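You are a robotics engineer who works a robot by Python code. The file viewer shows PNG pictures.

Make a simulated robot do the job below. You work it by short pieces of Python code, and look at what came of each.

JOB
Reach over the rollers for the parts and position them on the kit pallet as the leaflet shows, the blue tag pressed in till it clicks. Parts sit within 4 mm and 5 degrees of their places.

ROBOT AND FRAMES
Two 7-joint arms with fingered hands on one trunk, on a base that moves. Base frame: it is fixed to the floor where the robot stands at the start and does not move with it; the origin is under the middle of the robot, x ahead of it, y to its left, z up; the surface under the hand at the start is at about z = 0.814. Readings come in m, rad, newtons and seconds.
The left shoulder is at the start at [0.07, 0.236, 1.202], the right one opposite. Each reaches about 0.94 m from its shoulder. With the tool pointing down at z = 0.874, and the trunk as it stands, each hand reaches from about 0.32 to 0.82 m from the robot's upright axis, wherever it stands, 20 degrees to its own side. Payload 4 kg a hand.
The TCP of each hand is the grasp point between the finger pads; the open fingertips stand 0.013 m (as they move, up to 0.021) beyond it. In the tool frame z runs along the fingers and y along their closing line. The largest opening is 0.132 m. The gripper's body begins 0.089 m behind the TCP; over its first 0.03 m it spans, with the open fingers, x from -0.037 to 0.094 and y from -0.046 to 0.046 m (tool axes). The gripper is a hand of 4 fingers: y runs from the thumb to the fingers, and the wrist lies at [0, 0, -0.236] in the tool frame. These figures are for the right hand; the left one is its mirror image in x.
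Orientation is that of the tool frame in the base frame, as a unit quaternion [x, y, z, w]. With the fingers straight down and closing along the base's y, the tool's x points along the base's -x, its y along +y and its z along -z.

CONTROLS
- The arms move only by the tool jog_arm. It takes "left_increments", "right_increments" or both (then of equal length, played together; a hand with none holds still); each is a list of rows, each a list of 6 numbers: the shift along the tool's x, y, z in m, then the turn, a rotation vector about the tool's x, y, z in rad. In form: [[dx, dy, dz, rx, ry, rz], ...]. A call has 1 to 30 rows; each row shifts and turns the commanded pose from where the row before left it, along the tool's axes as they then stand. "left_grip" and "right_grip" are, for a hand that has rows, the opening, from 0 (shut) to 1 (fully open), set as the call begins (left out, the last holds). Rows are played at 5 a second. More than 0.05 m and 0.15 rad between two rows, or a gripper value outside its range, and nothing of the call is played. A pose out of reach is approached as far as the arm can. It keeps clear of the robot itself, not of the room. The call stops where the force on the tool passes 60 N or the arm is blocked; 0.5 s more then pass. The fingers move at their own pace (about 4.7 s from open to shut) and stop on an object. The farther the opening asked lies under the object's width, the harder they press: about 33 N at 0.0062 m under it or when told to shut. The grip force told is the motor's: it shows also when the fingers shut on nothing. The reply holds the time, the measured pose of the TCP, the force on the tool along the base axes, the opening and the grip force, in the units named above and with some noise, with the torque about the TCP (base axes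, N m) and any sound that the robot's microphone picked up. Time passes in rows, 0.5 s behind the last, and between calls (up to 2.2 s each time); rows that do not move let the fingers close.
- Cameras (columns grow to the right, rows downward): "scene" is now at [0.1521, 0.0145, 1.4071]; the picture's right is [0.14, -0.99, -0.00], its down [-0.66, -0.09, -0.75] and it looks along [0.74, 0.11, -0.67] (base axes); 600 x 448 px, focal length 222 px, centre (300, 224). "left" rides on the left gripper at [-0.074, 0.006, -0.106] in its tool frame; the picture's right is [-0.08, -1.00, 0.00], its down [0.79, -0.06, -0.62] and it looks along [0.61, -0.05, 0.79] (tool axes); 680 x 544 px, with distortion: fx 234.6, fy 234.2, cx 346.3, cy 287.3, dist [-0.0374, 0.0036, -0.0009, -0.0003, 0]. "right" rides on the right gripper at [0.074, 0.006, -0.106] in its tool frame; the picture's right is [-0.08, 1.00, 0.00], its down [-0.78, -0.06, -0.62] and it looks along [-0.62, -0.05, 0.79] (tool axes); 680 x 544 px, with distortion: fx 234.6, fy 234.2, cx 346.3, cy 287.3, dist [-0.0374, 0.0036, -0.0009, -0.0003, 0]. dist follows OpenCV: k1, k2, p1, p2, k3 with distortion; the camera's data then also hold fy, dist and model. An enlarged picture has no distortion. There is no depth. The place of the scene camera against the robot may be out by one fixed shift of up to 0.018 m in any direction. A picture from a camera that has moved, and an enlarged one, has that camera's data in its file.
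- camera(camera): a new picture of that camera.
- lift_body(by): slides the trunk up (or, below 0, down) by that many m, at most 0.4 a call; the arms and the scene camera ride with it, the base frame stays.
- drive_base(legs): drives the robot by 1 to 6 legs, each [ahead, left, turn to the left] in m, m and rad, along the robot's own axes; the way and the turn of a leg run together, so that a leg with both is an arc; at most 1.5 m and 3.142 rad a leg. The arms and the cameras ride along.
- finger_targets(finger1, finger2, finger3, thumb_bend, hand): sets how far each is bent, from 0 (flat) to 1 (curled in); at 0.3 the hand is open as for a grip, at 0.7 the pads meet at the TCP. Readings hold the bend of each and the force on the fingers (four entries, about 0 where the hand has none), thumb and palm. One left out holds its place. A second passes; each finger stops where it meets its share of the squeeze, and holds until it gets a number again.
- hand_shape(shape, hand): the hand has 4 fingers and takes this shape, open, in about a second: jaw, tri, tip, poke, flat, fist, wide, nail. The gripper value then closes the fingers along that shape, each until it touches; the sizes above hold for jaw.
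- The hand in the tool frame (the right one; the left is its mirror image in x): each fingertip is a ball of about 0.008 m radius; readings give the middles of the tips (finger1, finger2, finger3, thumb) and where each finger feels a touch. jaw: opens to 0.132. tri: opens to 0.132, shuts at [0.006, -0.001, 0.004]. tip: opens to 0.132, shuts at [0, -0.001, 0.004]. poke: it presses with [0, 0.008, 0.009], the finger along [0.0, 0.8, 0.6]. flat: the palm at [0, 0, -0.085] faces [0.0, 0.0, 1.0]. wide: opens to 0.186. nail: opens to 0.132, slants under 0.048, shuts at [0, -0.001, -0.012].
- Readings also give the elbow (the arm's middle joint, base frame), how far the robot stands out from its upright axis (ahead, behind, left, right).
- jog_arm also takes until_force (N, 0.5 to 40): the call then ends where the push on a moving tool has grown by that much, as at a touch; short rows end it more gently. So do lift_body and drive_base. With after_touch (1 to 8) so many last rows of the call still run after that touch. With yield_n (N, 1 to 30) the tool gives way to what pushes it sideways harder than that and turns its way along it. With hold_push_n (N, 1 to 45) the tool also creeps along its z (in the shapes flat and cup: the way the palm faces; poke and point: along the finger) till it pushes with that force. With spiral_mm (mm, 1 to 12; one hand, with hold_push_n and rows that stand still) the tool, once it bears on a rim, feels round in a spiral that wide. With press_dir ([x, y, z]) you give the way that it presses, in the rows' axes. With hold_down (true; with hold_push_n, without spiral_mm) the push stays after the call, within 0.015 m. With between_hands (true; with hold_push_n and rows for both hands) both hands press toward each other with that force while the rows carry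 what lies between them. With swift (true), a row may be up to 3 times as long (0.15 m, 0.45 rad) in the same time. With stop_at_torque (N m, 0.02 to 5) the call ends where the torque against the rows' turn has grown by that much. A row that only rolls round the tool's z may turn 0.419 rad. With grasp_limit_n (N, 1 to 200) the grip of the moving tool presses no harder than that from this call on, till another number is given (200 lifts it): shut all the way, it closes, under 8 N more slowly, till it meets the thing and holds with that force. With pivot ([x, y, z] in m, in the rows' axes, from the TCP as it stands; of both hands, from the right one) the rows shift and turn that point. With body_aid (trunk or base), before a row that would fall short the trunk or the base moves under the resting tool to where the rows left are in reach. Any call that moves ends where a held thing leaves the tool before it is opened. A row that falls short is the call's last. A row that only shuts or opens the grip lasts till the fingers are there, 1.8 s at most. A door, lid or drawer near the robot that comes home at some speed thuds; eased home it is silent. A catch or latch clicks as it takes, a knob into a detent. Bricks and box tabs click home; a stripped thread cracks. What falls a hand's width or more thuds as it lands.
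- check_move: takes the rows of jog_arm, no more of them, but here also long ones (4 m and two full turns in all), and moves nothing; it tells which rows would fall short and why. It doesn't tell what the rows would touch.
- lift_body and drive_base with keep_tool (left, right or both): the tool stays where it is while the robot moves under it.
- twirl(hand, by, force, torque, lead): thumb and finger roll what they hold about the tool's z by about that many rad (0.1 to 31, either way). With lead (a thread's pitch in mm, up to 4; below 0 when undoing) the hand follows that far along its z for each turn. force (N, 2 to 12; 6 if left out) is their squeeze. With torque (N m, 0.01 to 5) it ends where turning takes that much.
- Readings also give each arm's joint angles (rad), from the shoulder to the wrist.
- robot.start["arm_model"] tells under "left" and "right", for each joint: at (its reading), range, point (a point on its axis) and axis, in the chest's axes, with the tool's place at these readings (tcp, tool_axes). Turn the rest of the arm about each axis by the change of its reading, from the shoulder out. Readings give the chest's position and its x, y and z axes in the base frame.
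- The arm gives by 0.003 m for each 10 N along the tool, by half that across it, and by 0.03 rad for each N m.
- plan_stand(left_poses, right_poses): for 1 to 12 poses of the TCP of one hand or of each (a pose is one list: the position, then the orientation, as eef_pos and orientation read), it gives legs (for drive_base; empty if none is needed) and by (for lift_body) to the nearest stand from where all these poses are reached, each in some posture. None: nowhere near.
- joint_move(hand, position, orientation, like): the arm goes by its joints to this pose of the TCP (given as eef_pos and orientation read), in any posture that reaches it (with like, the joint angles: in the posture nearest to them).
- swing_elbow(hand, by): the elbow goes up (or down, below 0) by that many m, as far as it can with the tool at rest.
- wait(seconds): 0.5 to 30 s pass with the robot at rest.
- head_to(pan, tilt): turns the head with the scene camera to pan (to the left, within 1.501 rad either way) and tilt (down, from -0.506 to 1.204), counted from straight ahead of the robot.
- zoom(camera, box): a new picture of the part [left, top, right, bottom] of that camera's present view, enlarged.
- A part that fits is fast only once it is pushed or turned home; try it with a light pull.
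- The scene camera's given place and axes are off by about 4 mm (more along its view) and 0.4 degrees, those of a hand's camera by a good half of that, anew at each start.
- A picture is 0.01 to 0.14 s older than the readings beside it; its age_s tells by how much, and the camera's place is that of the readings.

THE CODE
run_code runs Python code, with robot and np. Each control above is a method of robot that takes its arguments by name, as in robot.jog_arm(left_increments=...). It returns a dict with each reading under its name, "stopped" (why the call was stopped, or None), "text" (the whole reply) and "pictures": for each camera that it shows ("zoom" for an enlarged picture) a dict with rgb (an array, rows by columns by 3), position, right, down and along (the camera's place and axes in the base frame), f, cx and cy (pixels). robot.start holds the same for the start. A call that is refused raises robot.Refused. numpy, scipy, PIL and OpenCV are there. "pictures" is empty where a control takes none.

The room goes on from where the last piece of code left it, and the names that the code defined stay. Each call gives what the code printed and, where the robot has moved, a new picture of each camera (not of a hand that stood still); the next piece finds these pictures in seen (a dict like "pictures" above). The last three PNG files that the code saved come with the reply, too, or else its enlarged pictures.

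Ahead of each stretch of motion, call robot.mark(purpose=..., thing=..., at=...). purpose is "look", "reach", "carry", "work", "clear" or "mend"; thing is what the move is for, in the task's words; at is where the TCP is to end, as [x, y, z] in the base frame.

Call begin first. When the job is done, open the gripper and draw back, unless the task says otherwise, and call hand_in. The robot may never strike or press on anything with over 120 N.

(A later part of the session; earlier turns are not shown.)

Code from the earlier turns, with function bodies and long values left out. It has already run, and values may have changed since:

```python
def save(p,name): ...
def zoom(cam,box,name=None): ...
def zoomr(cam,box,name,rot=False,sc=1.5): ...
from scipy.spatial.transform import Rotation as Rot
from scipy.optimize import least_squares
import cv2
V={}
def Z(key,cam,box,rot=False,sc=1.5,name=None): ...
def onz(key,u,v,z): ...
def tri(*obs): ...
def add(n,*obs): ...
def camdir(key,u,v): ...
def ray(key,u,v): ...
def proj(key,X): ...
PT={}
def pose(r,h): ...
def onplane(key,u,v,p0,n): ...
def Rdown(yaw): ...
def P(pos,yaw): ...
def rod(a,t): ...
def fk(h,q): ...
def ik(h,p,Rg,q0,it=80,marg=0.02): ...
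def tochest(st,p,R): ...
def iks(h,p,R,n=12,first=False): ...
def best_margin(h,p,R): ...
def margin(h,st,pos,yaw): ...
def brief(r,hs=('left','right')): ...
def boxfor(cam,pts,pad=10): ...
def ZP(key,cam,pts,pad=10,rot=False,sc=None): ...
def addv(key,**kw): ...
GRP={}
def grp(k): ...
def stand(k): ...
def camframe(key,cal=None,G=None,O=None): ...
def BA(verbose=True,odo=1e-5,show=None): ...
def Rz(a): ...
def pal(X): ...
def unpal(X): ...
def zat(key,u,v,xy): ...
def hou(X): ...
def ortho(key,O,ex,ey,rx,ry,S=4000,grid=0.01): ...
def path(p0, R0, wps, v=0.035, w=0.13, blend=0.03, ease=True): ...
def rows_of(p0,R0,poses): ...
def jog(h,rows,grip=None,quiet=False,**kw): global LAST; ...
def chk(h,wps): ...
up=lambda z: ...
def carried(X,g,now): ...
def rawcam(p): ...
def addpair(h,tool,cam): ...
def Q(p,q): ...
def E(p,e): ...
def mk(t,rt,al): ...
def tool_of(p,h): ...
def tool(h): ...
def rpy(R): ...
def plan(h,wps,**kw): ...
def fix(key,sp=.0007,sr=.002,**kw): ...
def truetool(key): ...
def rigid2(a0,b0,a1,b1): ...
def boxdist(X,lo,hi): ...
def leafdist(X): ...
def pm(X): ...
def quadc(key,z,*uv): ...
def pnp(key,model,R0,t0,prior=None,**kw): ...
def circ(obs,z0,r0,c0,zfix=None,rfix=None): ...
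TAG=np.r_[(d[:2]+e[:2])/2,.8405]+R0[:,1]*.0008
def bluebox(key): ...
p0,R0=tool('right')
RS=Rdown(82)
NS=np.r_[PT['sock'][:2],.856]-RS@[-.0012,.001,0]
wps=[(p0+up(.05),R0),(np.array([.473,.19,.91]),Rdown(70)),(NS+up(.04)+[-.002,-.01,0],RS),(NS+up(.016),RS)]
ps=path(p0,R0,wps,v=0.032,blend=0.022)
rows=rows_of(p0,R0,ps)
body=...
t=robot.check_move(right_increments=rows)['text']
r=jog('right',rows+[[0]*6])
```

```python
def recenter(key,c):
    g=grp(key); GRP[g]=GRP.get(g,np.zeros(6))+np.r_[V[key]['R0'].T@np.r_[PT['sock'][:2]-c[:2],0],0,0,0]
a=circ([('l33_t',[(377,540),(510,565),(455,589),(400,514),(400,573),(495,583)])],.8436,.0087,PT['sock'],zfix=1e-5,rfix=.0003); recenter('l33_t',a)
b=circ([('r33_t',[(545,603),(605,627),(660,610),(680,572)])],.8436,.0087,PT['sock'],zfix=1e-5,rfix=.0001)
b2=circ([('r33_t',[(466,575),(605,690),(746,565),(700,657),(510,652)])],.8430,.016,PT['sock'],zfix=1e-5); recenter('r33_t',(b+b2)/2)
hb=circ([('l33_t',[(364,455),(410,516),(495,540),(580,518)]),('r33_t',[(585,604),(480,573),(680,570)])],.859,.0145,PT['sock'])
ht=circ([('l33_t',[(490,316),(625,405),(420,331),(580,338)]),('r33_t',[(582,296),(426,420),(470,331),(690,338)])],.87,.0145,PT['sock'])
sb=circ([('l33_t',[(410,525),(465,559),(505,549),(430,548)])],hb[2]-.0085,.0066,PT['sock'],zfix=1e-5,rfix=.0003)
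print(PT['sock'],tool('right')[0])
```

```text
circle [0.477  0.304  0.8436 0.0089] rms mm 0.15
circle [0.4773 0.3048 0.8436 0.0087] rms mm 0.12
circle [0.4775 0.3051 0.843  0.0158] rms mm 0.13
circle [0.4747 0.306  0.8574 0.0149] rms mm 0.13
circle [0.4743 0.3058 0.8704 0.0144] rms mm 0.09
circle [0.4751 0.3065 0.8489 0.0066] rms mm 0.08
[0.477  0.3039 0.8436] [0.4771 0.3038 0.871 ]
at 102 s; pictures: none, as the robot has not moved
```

```python
p0,R0=tool('right'); sh=np.array([.0021,-.0025,0])
robot.mark(purpose='work',thing='blue tag',at=[float(x) for x in p0+sh+up(-.014)])
rows=rows_of(p0,R0,[(p0+sh*.6,R0),(p0+sh+up(-.001),R0)]+[(p0+sh+up(-.001-.002*k),R0) for k in range(1,9)])
r=jog('right',rows,until_force=12)
print([l for l in r['text'].split('\n') if 'sound' in l or 'click' in l or 'heard' in l])
Z('r34_t','right',[250,190,450,350],rot=True,sc=1.7)
ZP('l34_t','left',[PT['sock']+[dx,dy,dz] for dx in(-.035,.035) for dy in(-.02,.02) for dz in(0.05,-.012)],2,rot=True,sc=1.5)
```

```text
t 104.5 stopped stopped in row 9 (right hand): the force on the tool changed by as much as was asked; the commanded pose now lies on the row's line, as far along as the tool got base [0.147, 0.1778, 0.007] chest [0.1548, 0.185, 1.3909]
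right [0.4802 0.3006 0.8644] rpy [ 0.    0.   82.13] F [-0.2, 0.0, 1.7] T [0.04, -0.01, 0.01] w 0.0454 gf 4.5 ff [0.0, 4.8, 0.0, 0.0, 4.6, 0.0] q [1.354, -0.232, -2.073, 1.55, -1.112, -0.206, 0.361]
   right_touch : [None, [-0.0013, 0.0099, 0.0049], None, [-0.0015, -0.0186, 0.0044]]
   right joints allow a turn about the tool's z of : [2.793, -3.491]
   stopped in row 9 (right hand) : the force on the tool changed by as much as was asked; the commanded pose now lies on the row's line, as far along as the tool got
[]
at 104 s; pictures: scene, right, r34_t.png, l34_t.png
```

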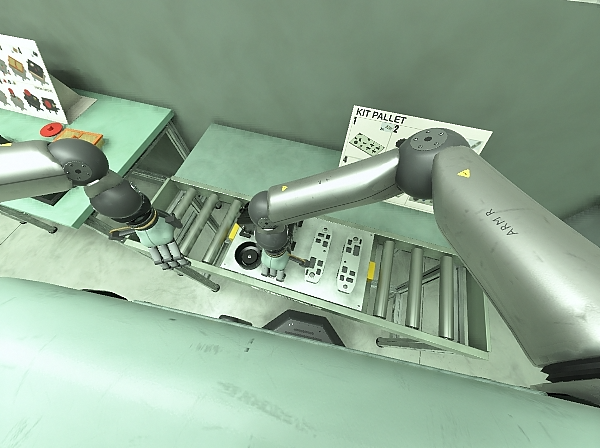

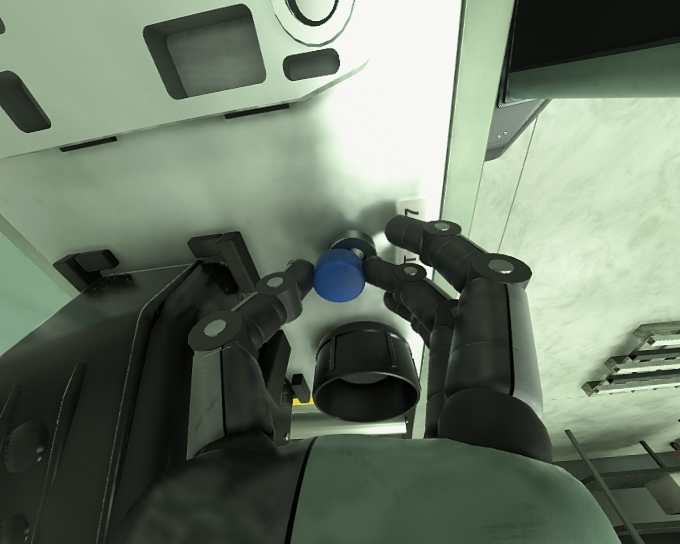

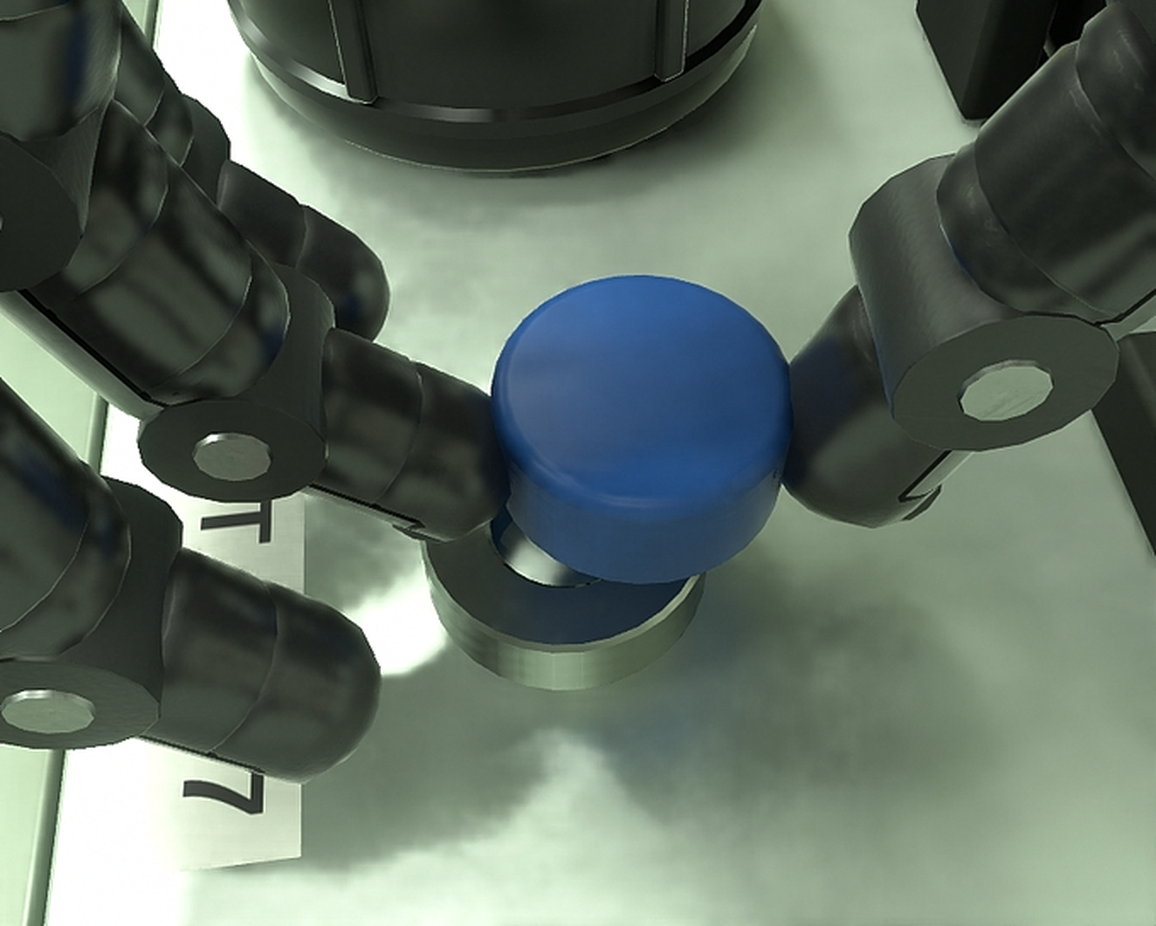

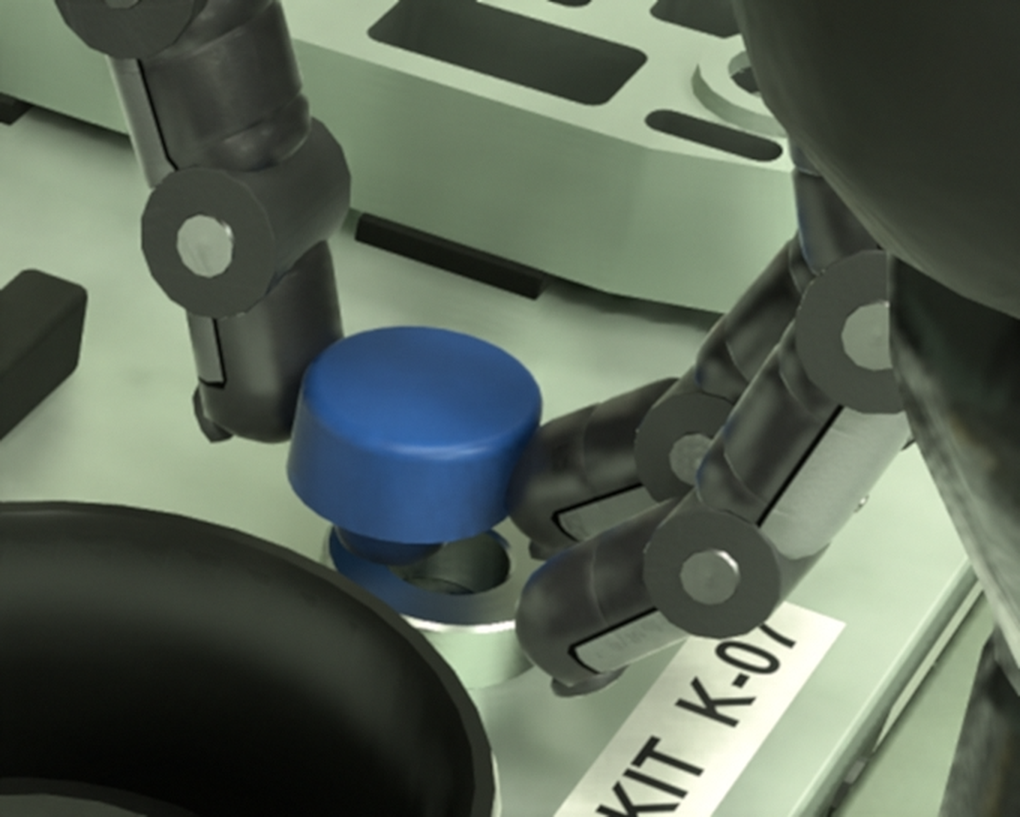

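```python
print(r['right_bend'],r['right_fingertips'])
a=circ([('l34_t',[(510,565),(455,594),(410,584),(495,586),(490,530)])],.8436,.0087,PT['sock'],zfix=1e-5,rfix=.0002); recenter('l34_t',a)
b=circ([('r34_t',[(489,530),(515,570),(565,587),(600,581)])],.8436,.0087,PT['sock'],zfix=1e-5,rfix=.0001)
b2=circ([('r34_t',[(423,545),(565,651),(705,575),(650,627),(470,617)])],.8430,.016,PT['sock'],zfix=1e-5); recenter('r34_t',(b+b2)/2)
hb=circ([('l34_t',[(287,470),(330,523),(410,543),(500,522)]),('r34_t',[(638,583),(540,551),(740,550)])],.852,.0145,PT['sock'])
ht=circ([('l34_t',[(415,326),(542,410),(340,342),(500,350)]),('r34_t',[(640,275),(492,400),(535,308),(750,312)])],.865,.0145,PT['sock'])
sb=circ([('l34_t',[(338,540),(390,566),(430,556),(360,559)])],hb[2]-.0085,.0066,PT['sock'],zfix=1e-5,rfix=.0003)
print(PT['sock'],tool('right')[0],truetool('r34_t')[0],truetool('r33_t')[0])
```

```text
[0.57, 0.66, 0.57, 0.61] [[0.023, 0.0301, 0.005], [0.0001, 0.0155, 0.0036], [-0.0234, 0.0288, 0.0048], [-0.0002, -0.0259, 0.0042]]
circle [0.4775 0.3035 0.8436 0.0087] rms mm 0.1
circle [0.4773 0.3063 0.8436 0.0087] rms mm 0.02
circle [0.4777 0.307  0.843  0.0163] rms mm 0.11
circle [0.4848 0.3036 0.8525 0.0149] rms mm 0.21
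circle [0.4845 0.3036 0.865  0.0144] rms mm 0.14
circle [0.4847 0.3046 0.844  0.0066] rms mm 0.02
[0.477  0.3039 0.8436] [0.4808 0.3034 0.8637] [0.4803 0.3007 0.8637] [0.4766 0.3027 0.871 ]
at 104 s; pictures: none, as the robot has not moved
```

```python
p0,R0=tool('right'); sh=np.array([-.0075,-.0002,0])
robot.mark(purpose='mend',thing='blue tag',at=[float(x) for x in p0+sh+up(.0025)])
rows=rows_of(p0,R0,[(p0+up(.0025),R0),(p0+sh*.45+up(.003),R0),(p0+sh*.85+up(.003),R0),(p0+sh+up(.0025),R0),(p0+sh+up(.0025),R0)])
r=jog('right',rows); print(r['right_bend'],r['right_fingertips'])
Z('r35_t','right',[250,190,450,350],rot=True,sc=1.7)
ZP('l35_t','left',[PT['sock']+[dx,dy,dz] for dx in(-.035,.035) for dy in(-.02,.02) for dz in(0.05,-.012)],2,rot=True,sc=1.5)
```

```text
t 105.8 stopped None base [0.147, 0.1777, 0.007] chest [0.1546, 0.1849, 1.391]
right [0.473  0.2996 0.8655] rpy [ 0.    0.   82.13] F [1.1, 0.0, 0.0] T [-0.02, 0.0, 0.03] w 0.0342 gf 7.5 ff [0.0, 7.4, 0.1, 0.0, 7.2, 0.1] q [1.353, -0.232, -2.07, 1.571, -1.121, -0.218, 0.382]
   right_touch : [None, [-0.0011, 0.0217, 0.007], None, [-0.0004, -0.0065, 0.0043]]
   right joints allow a turn about the tool's z of : [2.793, -3.491]
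[0.57, 0.58, 0.57, 0.66] [[0.023, 0.0301, 0.005], [-0.0001, 0.0269, 0.0081], [-0.0234, 0.0288, 0.0048], [0.0011, -0.0138, 0.0023]]
at 106 s; pictures: scene, right, r35_t.png, l35_t.png
```

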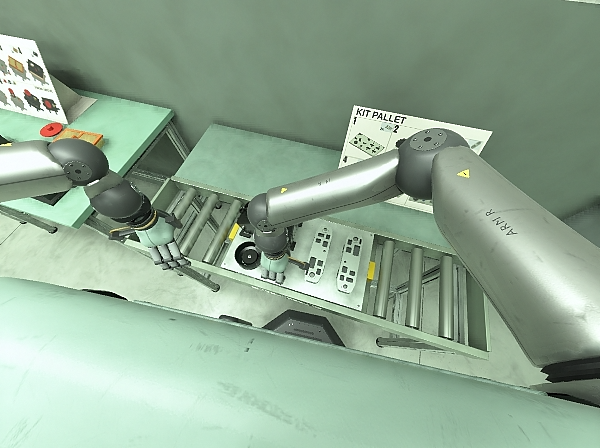

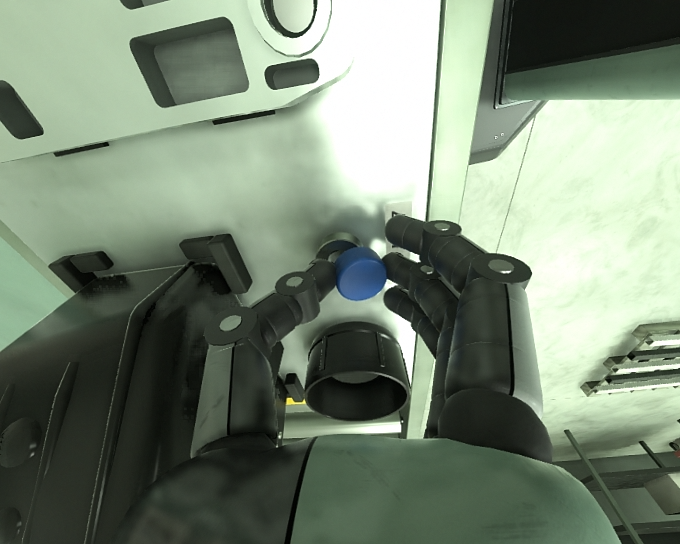

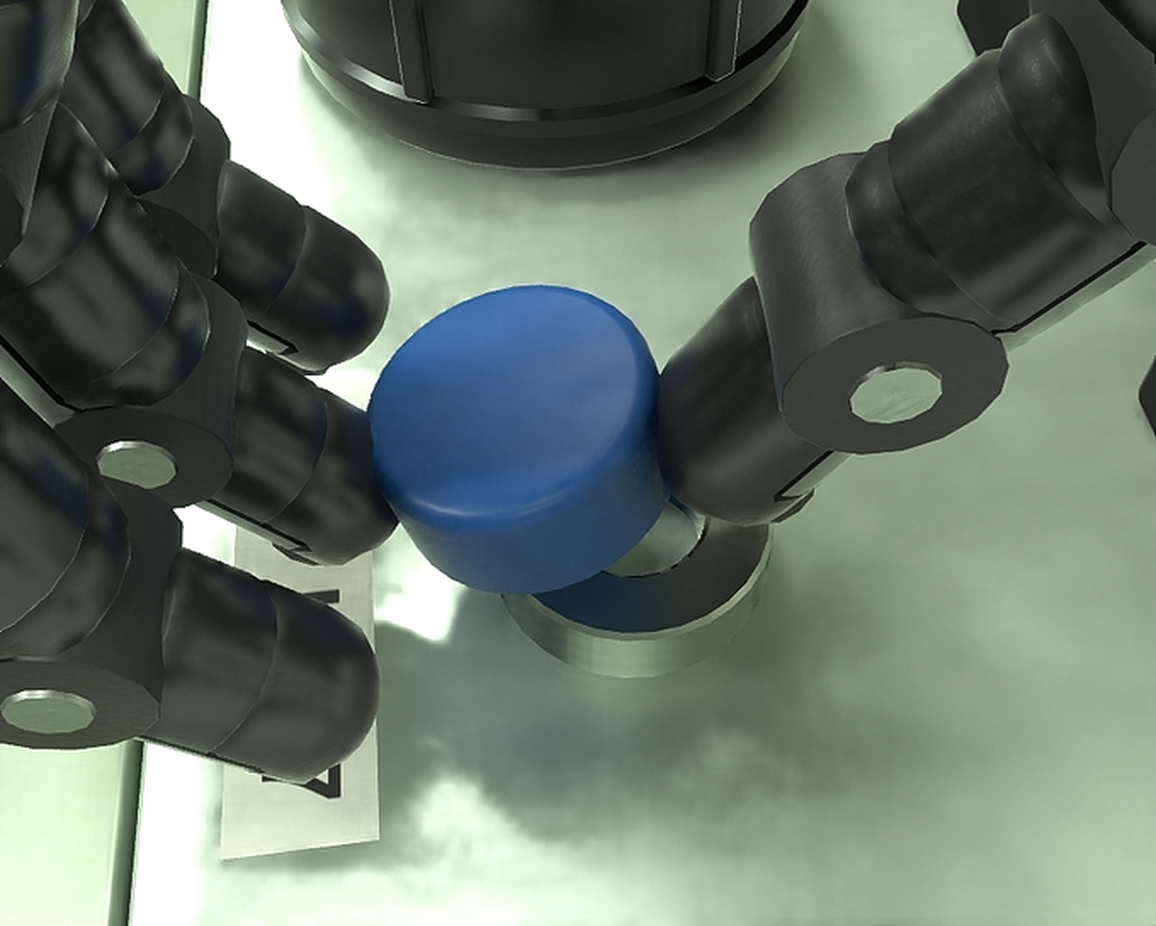

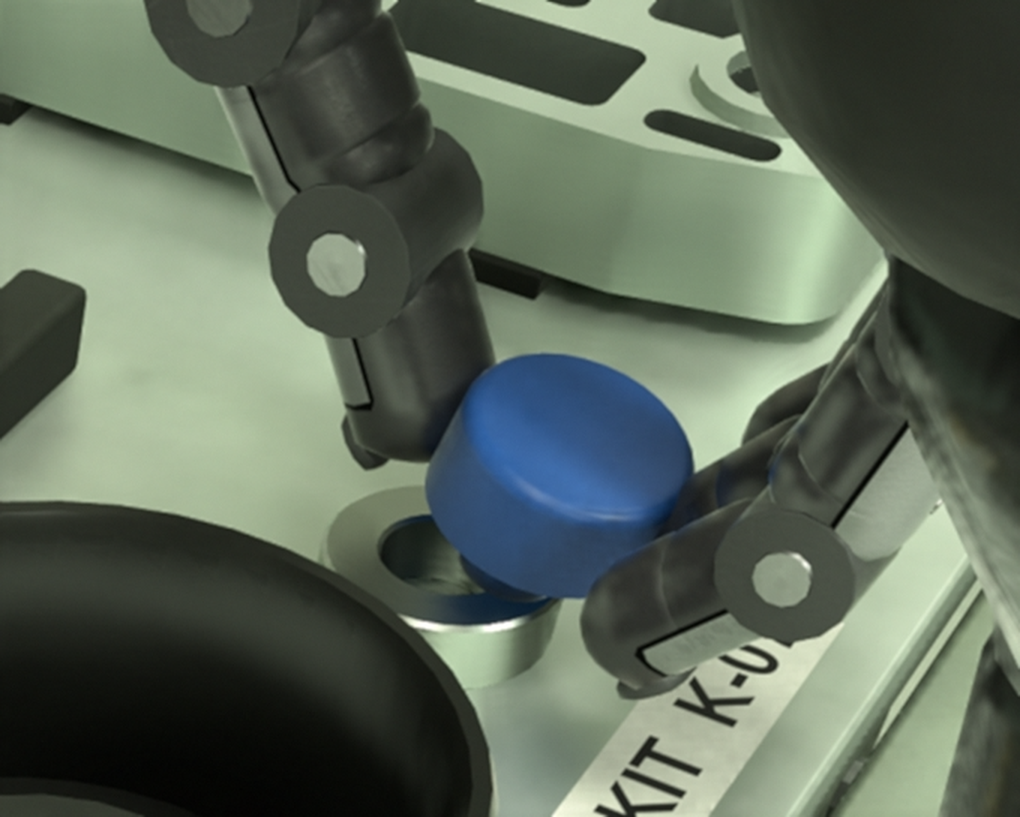

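```python
LAST=r=robot.wait(seconds=1.0); brief(r,('right',)); print(r['right_bend'],r['right_fingertips'])
Z('r36_t','right',[250,190,450,350],rot=True,sc=1.7)
ZP('l36_t','left',[PT['sock']+[dx,dy,dz] for dx in(-.035,.035) for dy in(-.02,.02) for dz in(0.05,-.012)],2,rot=True,sc=1.5)
```

```text
t 106.8 stopped None base [0.147, 0.1777, 0.007] chest [0.1546, 0.1849, 1.391]
right [0.4734 0.2995 0.8657] rpy [ 0.    0.   82.13] F [0.5, -0.3, 0.3] T [0.01, 0.0, 0.0] w 0.0342 gf 7.9 ff [0.0, 7.5, 0.0, 0.0, 7.3, 0.1] q [1.353, -0.232, -2.07, 1.571, -1.119, -0.216, 0.382]
   left_mean force : [0.04, 0.12, -0.1]
   right_mean force : [0.0, -0.18, -0.02]
   right_touch : [None, [-0.0015, 0.0217, 0.0072], None, [-0.0019, -0.0068, 0.0043]]
[0.57, 0.58, 0.57, 0.66] [[0.023, 0.0301, 0.005], [-0.0001, 0.0269, 0.0081], [-0.0234, 0.0288, 0.0048], [0.0011, -0.0138, 0.0023]]
at 107 s; pictures: scene, r36_t.png, l36_t.png
```

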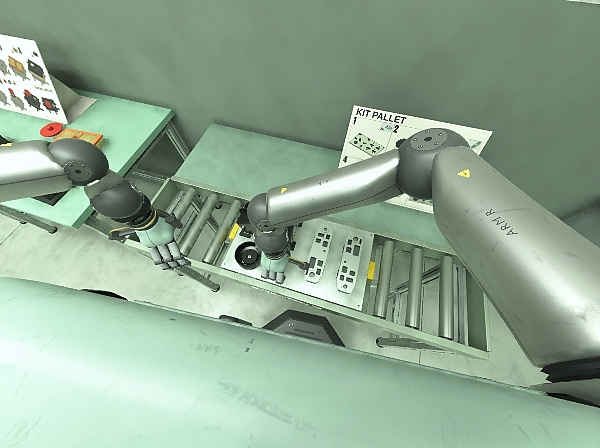

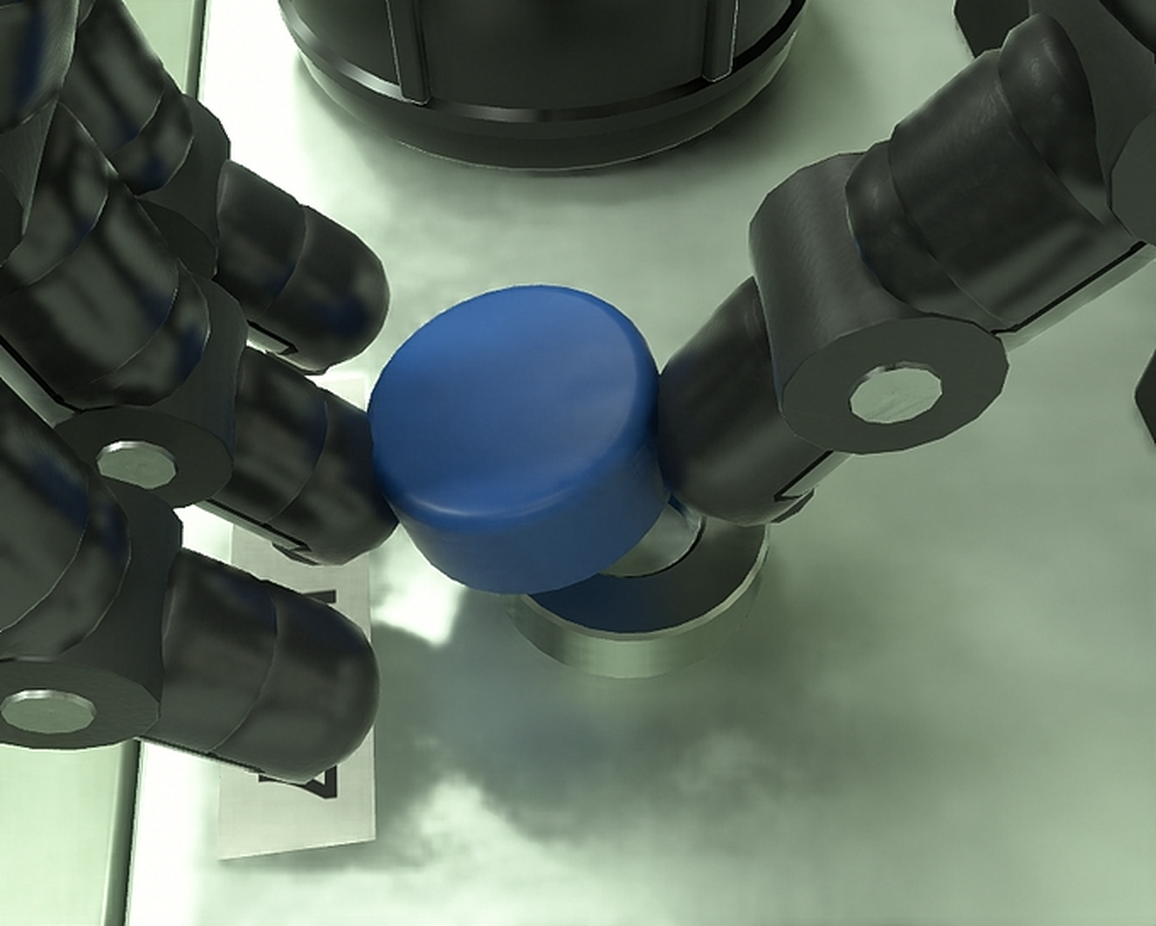

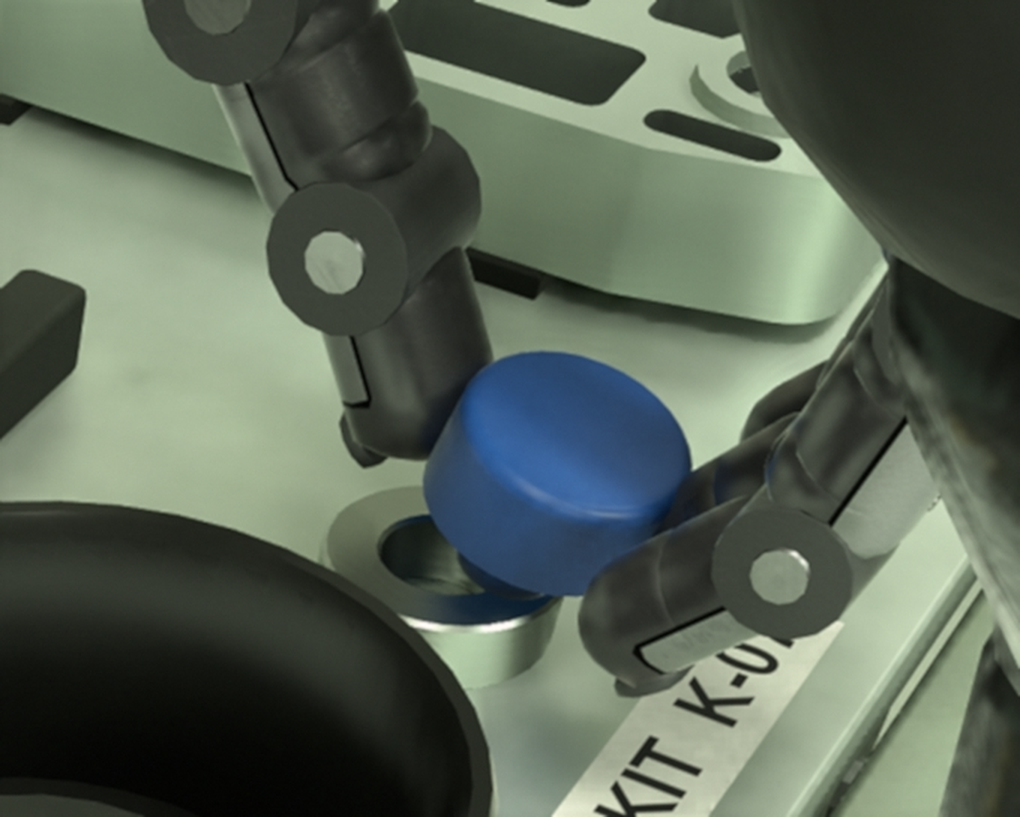

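```python
from scipy.spatial import ConvexHull
th=np.linspace(0,2*np.pi,90,endpoint=False); cs=np.stack([np.cos(th),np.sin(th),0*th],1)
def headpts(R=.015,H=.014,f=.002):
    return np.vstack([cs*R]+[cs*(R-f+f*np.cos(a))+[0,0,H-f+f*np.sin(a)] for a in np.linspace(0,np.pi/2,4)])
def tagfit(obs,x0,free=False):
    def res(x):
        W=headpts(x[5],x[6])@Rot.from_rotvec([x[3],x[4],0]).as_matrix().T+x[:3]; r=[]
        for k,uvs in obs:
            eq=ConvexHull(proj(k,W)).equations; r+=list((np.array(uvs)@eq[:,:2].T+eq[:,2]).max(1))
        return np.r_[r,(x[5]-.015)/(.001 if free else .00003),(x[6]-.014)/(.002 if free else .00005),x[3:5]/.3]
    s=least_squares(res,np.r_[x0,0,0,.015,.014],x_scale=[.001]*3+[.05]*2+[.001]*2,diff_step=None)
    ax=Rot.from_rotvec([s.x[3],s.x[4],0]).as_matrix()[:,2]
    print('head bottom',s.x[:3],'axis',ax,'dims',s.x[5:],'rms px',round(float(np.std(s.fun[:-4])),1),'stem end',s.x[:3]-ax*.0085,'to hole',PT['sock']-(s.x[:3]-ax*.0085))
    return s.x[:3],ax
tagfit([('l33_t',[(364,455),(410,516),(495,540),(580,518),(490,316),(625,405),(420,331),(580,338)]),('r33_t',[(585,604),(480,573),(680,570),(582,296),(426,420),(470,331),(690,338)])],[.475,.306,.857],True)
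a=circ([('l36_t',[(377,545),(455,594),(410,584),(400,520),(425,515)])],.8436,.0087,PT['sock'],zfix=1e-5,rfix=.0002); recenter('l36_t',a)
b=circ([('r36_t',[(603,573),(630,578),(675,565),(705,520)])],.8436,.0087,PT['sock'],zfix=1e-5,rfix=.0001)
b2=circ([('r36_t',[(520,596),(625,641),(771,530),(720,610),(560,627)])],.8430,.016,PT['sock'],zfix=1e-5,rfix=.0002); recenter('r36_t',(b+b2)/2)
c,ax=tagfit([('l36_t',[(424,480),(445,535),(500,577),(570,595),(545,351),(691,465),(480,371),(640,389),(440,436)]),('r36_t',[(510,594),(430,566),(600,573),(655,523),(542,285),(368,425),(430,325),(630,323)])],[.468,.304,.853])
W=(cs*.0066)@Rot.align_vectors([ax],[[0,0,1]])[0].as_matrix().T+c-ax*.0085
print('lowest',W[:,2].min()); uv=proj('l36_t',W); print(uv[np.argmax(uv[:,1])],uv[np.argmin(uv[:,0])])
```

```text
head bottom [0.4745 0.3059 0.8576] axis [0.013  0.0179 0.9998] dims [0.015  0.0132] rms px 1.0 stem end [0.4744 0.3057 0.8491] to hole [ 0.0026 -0.0018 -0.0055]
circle [0.4773 0.3035 0.8436 0.0087] rms mm 0.03
circle [0.4781 0.3052 0.8436 0.0087] rms mm 0.07
circle [0.4781 0.3055 0.843  0.016 ] rms mm 0.15
head bottom [0.4676 0.3044 0.8535] axis [-0.2336  0.0275  0.972 ] dims [0.0148 0.0138] rms px 2.0 stem end [0.4696 0.3042 0.8452] to hole [ 0.0074 -0.0002 -0.0016]
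lowest 0.8436553037739815
[518.0705 598.4343] [452.9323 547.0644]
at 107 s; pictures: none, as the robot has not moved
```

```python
p0,R0=tool('right'); sh=np.array([.0071,-.0003,0])
rows=rows_of(p0,R0,[(p0+sh*.1+up(.001),R0),(p0+sh*.5+up(.0012),R0),(p0+sh*.85+up(.0012),R0),(p0+sh+up(.0008),R0),(p0+sh+up(.0008),R0)])
r=jog('right',rows); print(r['right_bend'])
def shots(n):
    Z('r%d_t'%n,'right',[250,190,450,350],rot=True,sc=1.7)
    ZP('l%d_t'%n,'left',[PT['sock']+[dx,dy,dz] for dx in(-.035,.035) for dy in(-.02,.02) for dz in(0.05,-.012)],2,rot=True,sc=1.5)
shots(37)
```

```text
t 108.2 stopped None base [0.147, 0.1777, 0.007] chest [0.1547, 0.1849, 1.391]
right [0.4797 0.3003 0.8658] rpy [ 0.    0.   82.13] F [0.1, 0.5, -0.3] T [-0.01, 0.0, 0.0] w 0.0342 gf 7.2 ff [0.0, 7.4, 0.0, 0.0, 7.2, 0.0] q [1.358, -0.227, -2.068, 1.557, -1.115, -0.206, 0.363]
   right_touch : [None, [-0.0009, 0.0223, 0.0074], None, [-0.0009, -0.007, 0.0035]]
   right joints allow a turn about the tool's z of : [2.793, -3.491]
[0.57, 0.58, 0.57, 0.66]
at 108 s; pictures: scene, right, r37_t.png, l37_t.png
```

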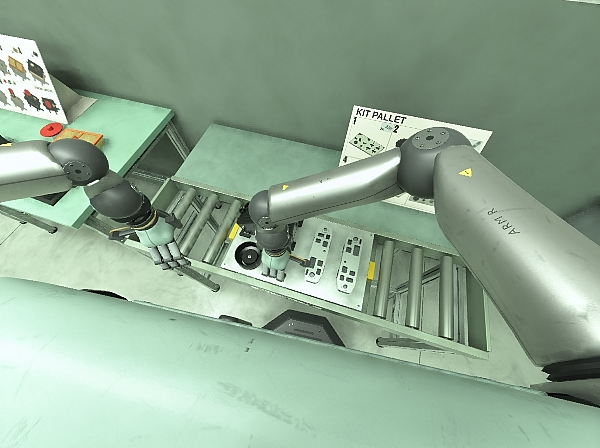

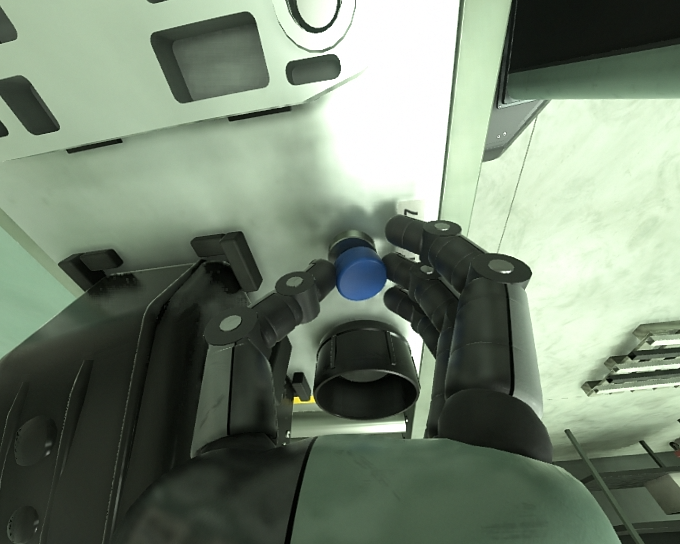

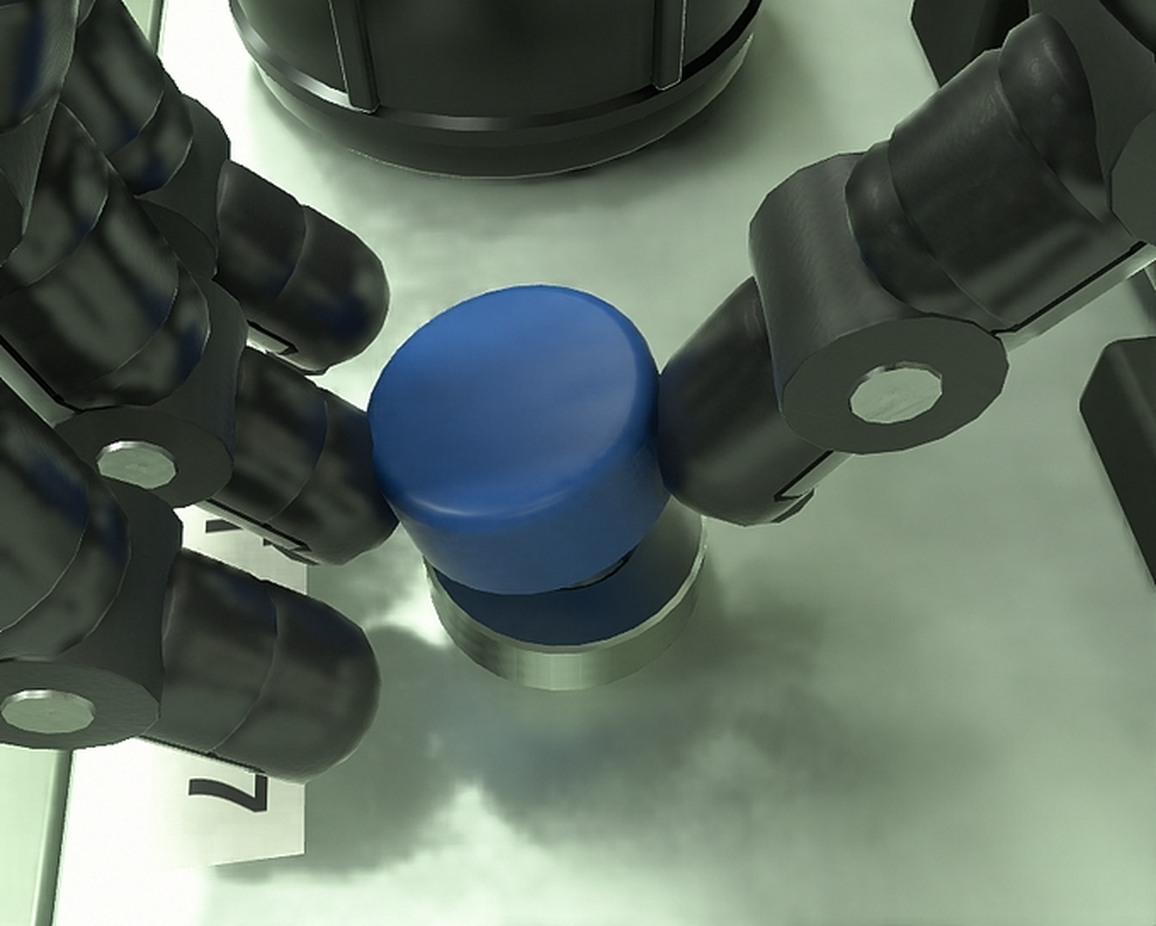

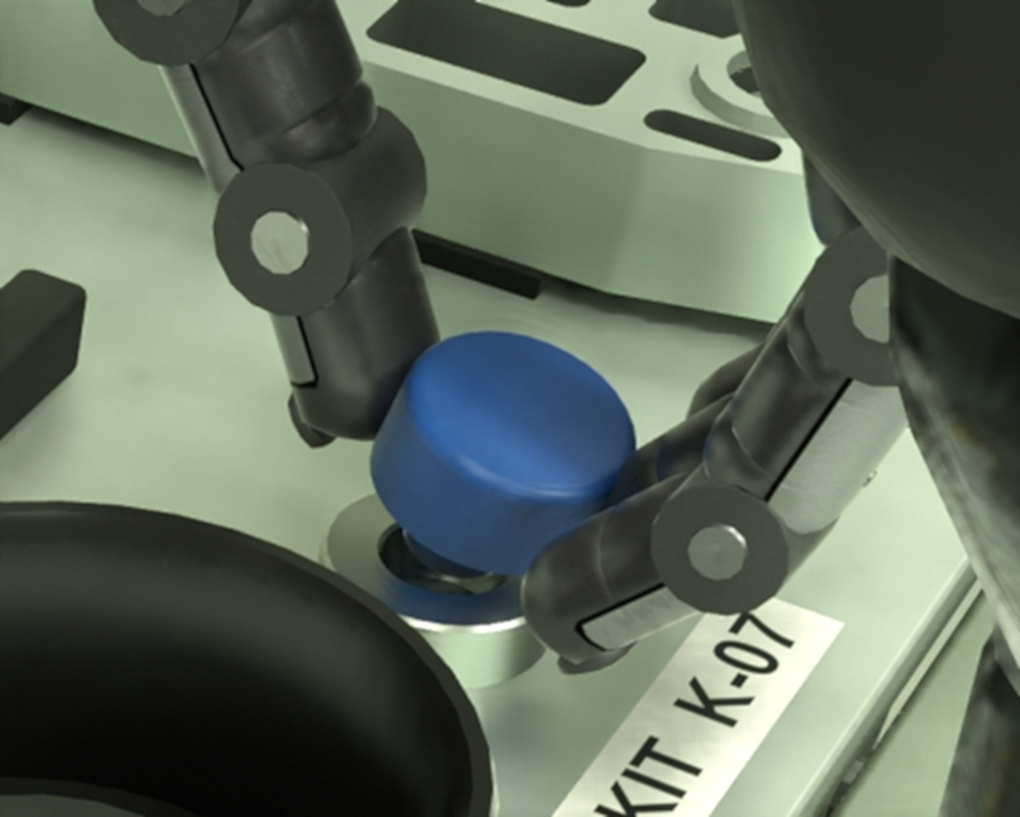

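```python
a=circ([('l37_t',[(377,545),(455,594),(410,584),(495,586)])],.8436,.0087,PT['sock'],zfix=1e-5,rfix=.0002); recenter('l37_t',a)
b2=circ([('r37_t',[(424,560),(563,653),(707,535),(655,625),(480,628)])],.8430,.016,PT['sock'],zfix=1e-5,rfix=.0002); recenter('r37_t',b2)
c,ax=tagfit([('l37_t',[(371,458),(392,514),(446,555),(515,574),(492,331),(636,443),(428,350),(585,368)]),('r37_t',[(510,594),(430,566),(600,573),(655,523),(542,285),(368,425),(430,325),(630,323)])],[.474,.304,.854])
e=PT['sock']-(c-ax*.0085); assert np.linalg.norm(e[:2])<.002
p0,R0=tool('right'); s0=np.r_[e[0]-.0003,e[1],0]
rows=rows_of(p0,R0,[(p0+s0+up(-.0005),R0)]+[(p0+s0+up(-.0005)+np.array([.00018,0,-.0013])*k,R0) for k in range(1,6)])
r=jog('right',rows,until_force=4); print(r['right_bend'])
shots(38)
```

```text
circle [0.4773 0.3037 0.8436 0.0087] rms mm 0.02
circle [0.4775 0.305  0.843  0.016 ] rms mm 0.12
head bottom [0.4747 0.3041 0.8538] axis [-0.226   0.0213  0.9739] dims [0.0148 0.0138] rms px 1.9 stem end [0.4766 0.3039 0.8455] to hole [ 0.0004 -0.     -0.0019]
t 110.4 stopped stopped in row 6 (right hand): the force on the tool changed by as much as was asked; the commanded pose now lies on the row's line, as far along as the tool got base [0.1469, 0.1777, 0.007] chest [0.1535, 0.1848, 1.3909]
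right [0.4779 0.3016 0.8598] rpy [ 0.17 -0.15 82.3 ] F [-3.1, -0.1, 1.1] T [-0.04, 0.03, -0.01] w 0.0419 gf 3.1 ff [0.0, 4.7, 0.0, 0.0, 1.2, 0.0] q [1.346, -0.229, -2.077, 1.546, -1.107, -0.209, 0.354]
   right_touch : [None, [-0.0008, 0.0137, 0.0063], None, [-0.0011, -0.0141, 0.0047]]
   right joints allow a turn about the tool's z of : [2.793, -3.491]
   stopped in row 6 (right hand) : the force on the tool changed by as much as was asked; the commanded pose now lies on the row's line, as far along as the tool got
[0.57, 0.63, 0.57, 0.63]
at 110 s; pictures: scene, right, r38_t.png, l38_t.png
```

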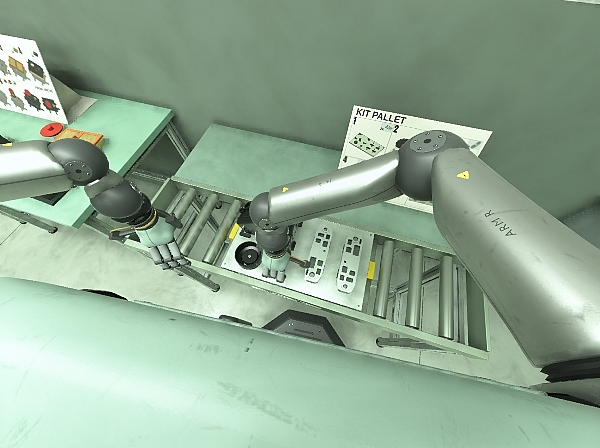

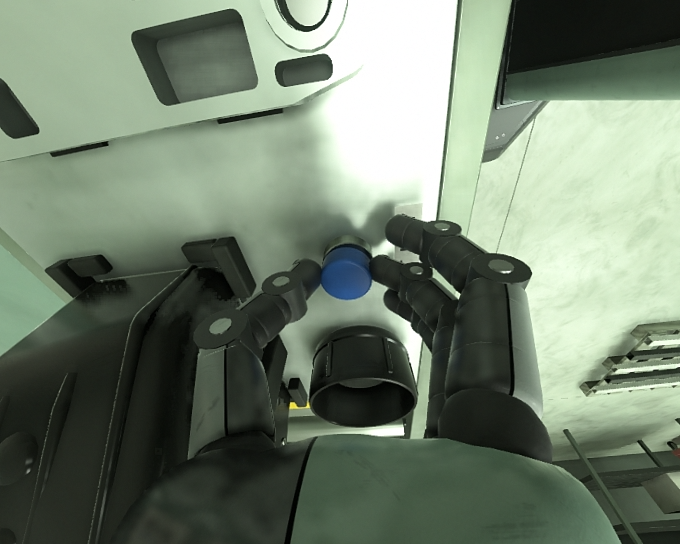

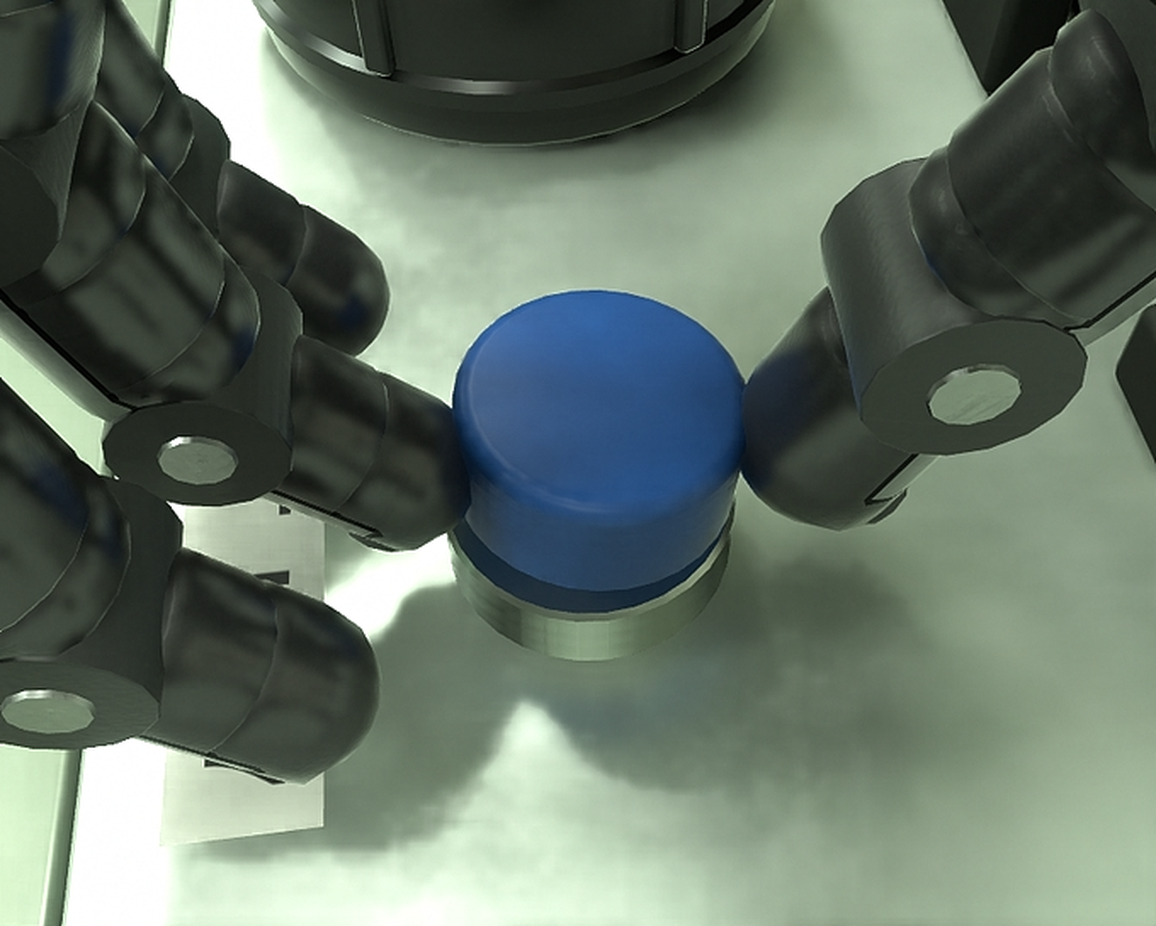

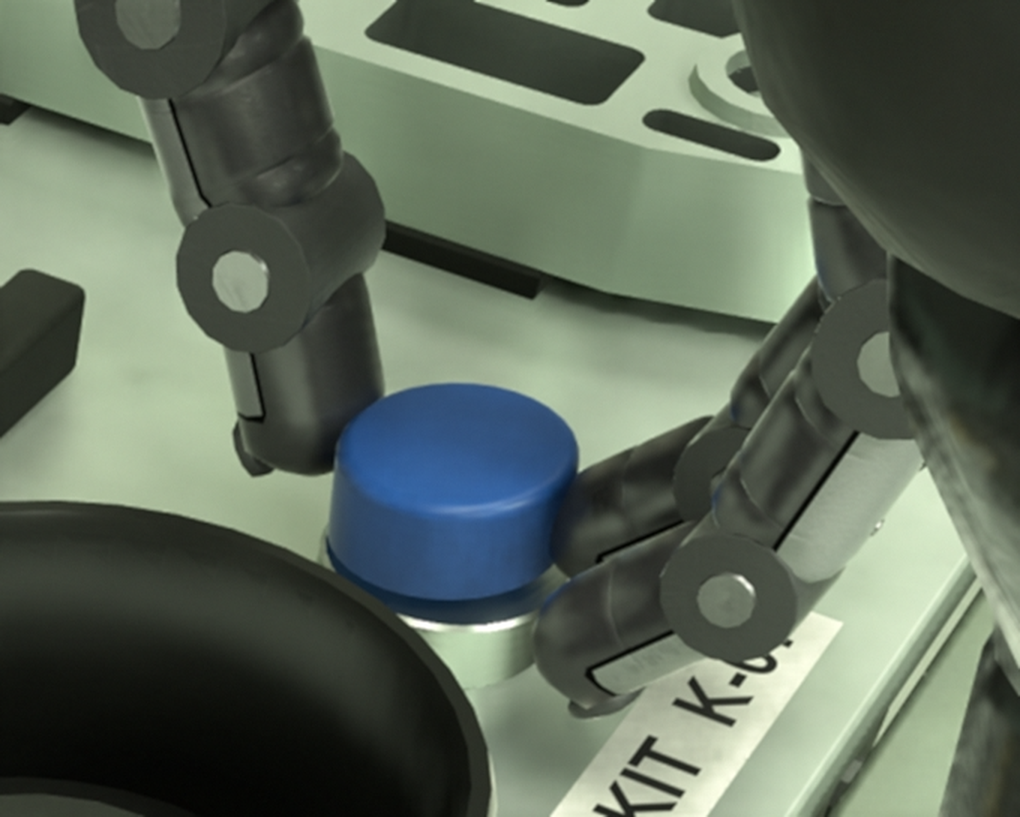

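```python
fix0=circ([('r38_t',[(447,535),(590,620),(735,505),(680,592),(505,594)])],.8430,.016,PT['sock'],zfix=1e-5,rfix=.0002); recenter('r38_t',fix0)
p0,R0=truetool('r38_t'); print(p0)
PP=np.r_[PT['sock'][:2],.880]+R0@[0,.0006,0]
robot.mark(purpose='reach',thing='top of the blue tag',at=[float(x) for x in PP])
r=jog('right',[[0]*6]*2+rows_of(p0,R0,path(p0,R0,[(p0+up(.021)+[-.001,0,0],R0)],v=0.009,blend=.004)),grip=0.36)
print(r['right_fingertips'])
shots(39)
```

```text
circle [0.4775 0.3057 0.843  0.016 ] rms mm 0.18
[0.478  0.2997 0.8597]
t 113.1 stopped None base [0.147, 0.1777, 0.007] chest [0.1554, 0.1849, 1.3922]
right [0.4795 0.2996 0.8814] rpy [-0.08 -0.09 81.97] F [-0.3, 0.2, 1.0] T [-0.01, -0.04, 0.03] w 0.0474 gf 0.1 ff [0.0, 0.0, 0.1, 0.0, 0.0, 0.0] q [1.382, -0.218, -2.04, 1.593, -1.145, -0.199, 0.386]
   right joints allow a turn about the tool's z of : [2.793, -3.491]
[[0.0232, 0.0319, 0.0053], [0.0005, 0.0323, 0.0049], [-0.0226, 0.0322, 0.0051], [-0.0003, -0.034, 0.0041]]
at 113 s; pictures: scene, right, r39_t.png, l39_t.png
```

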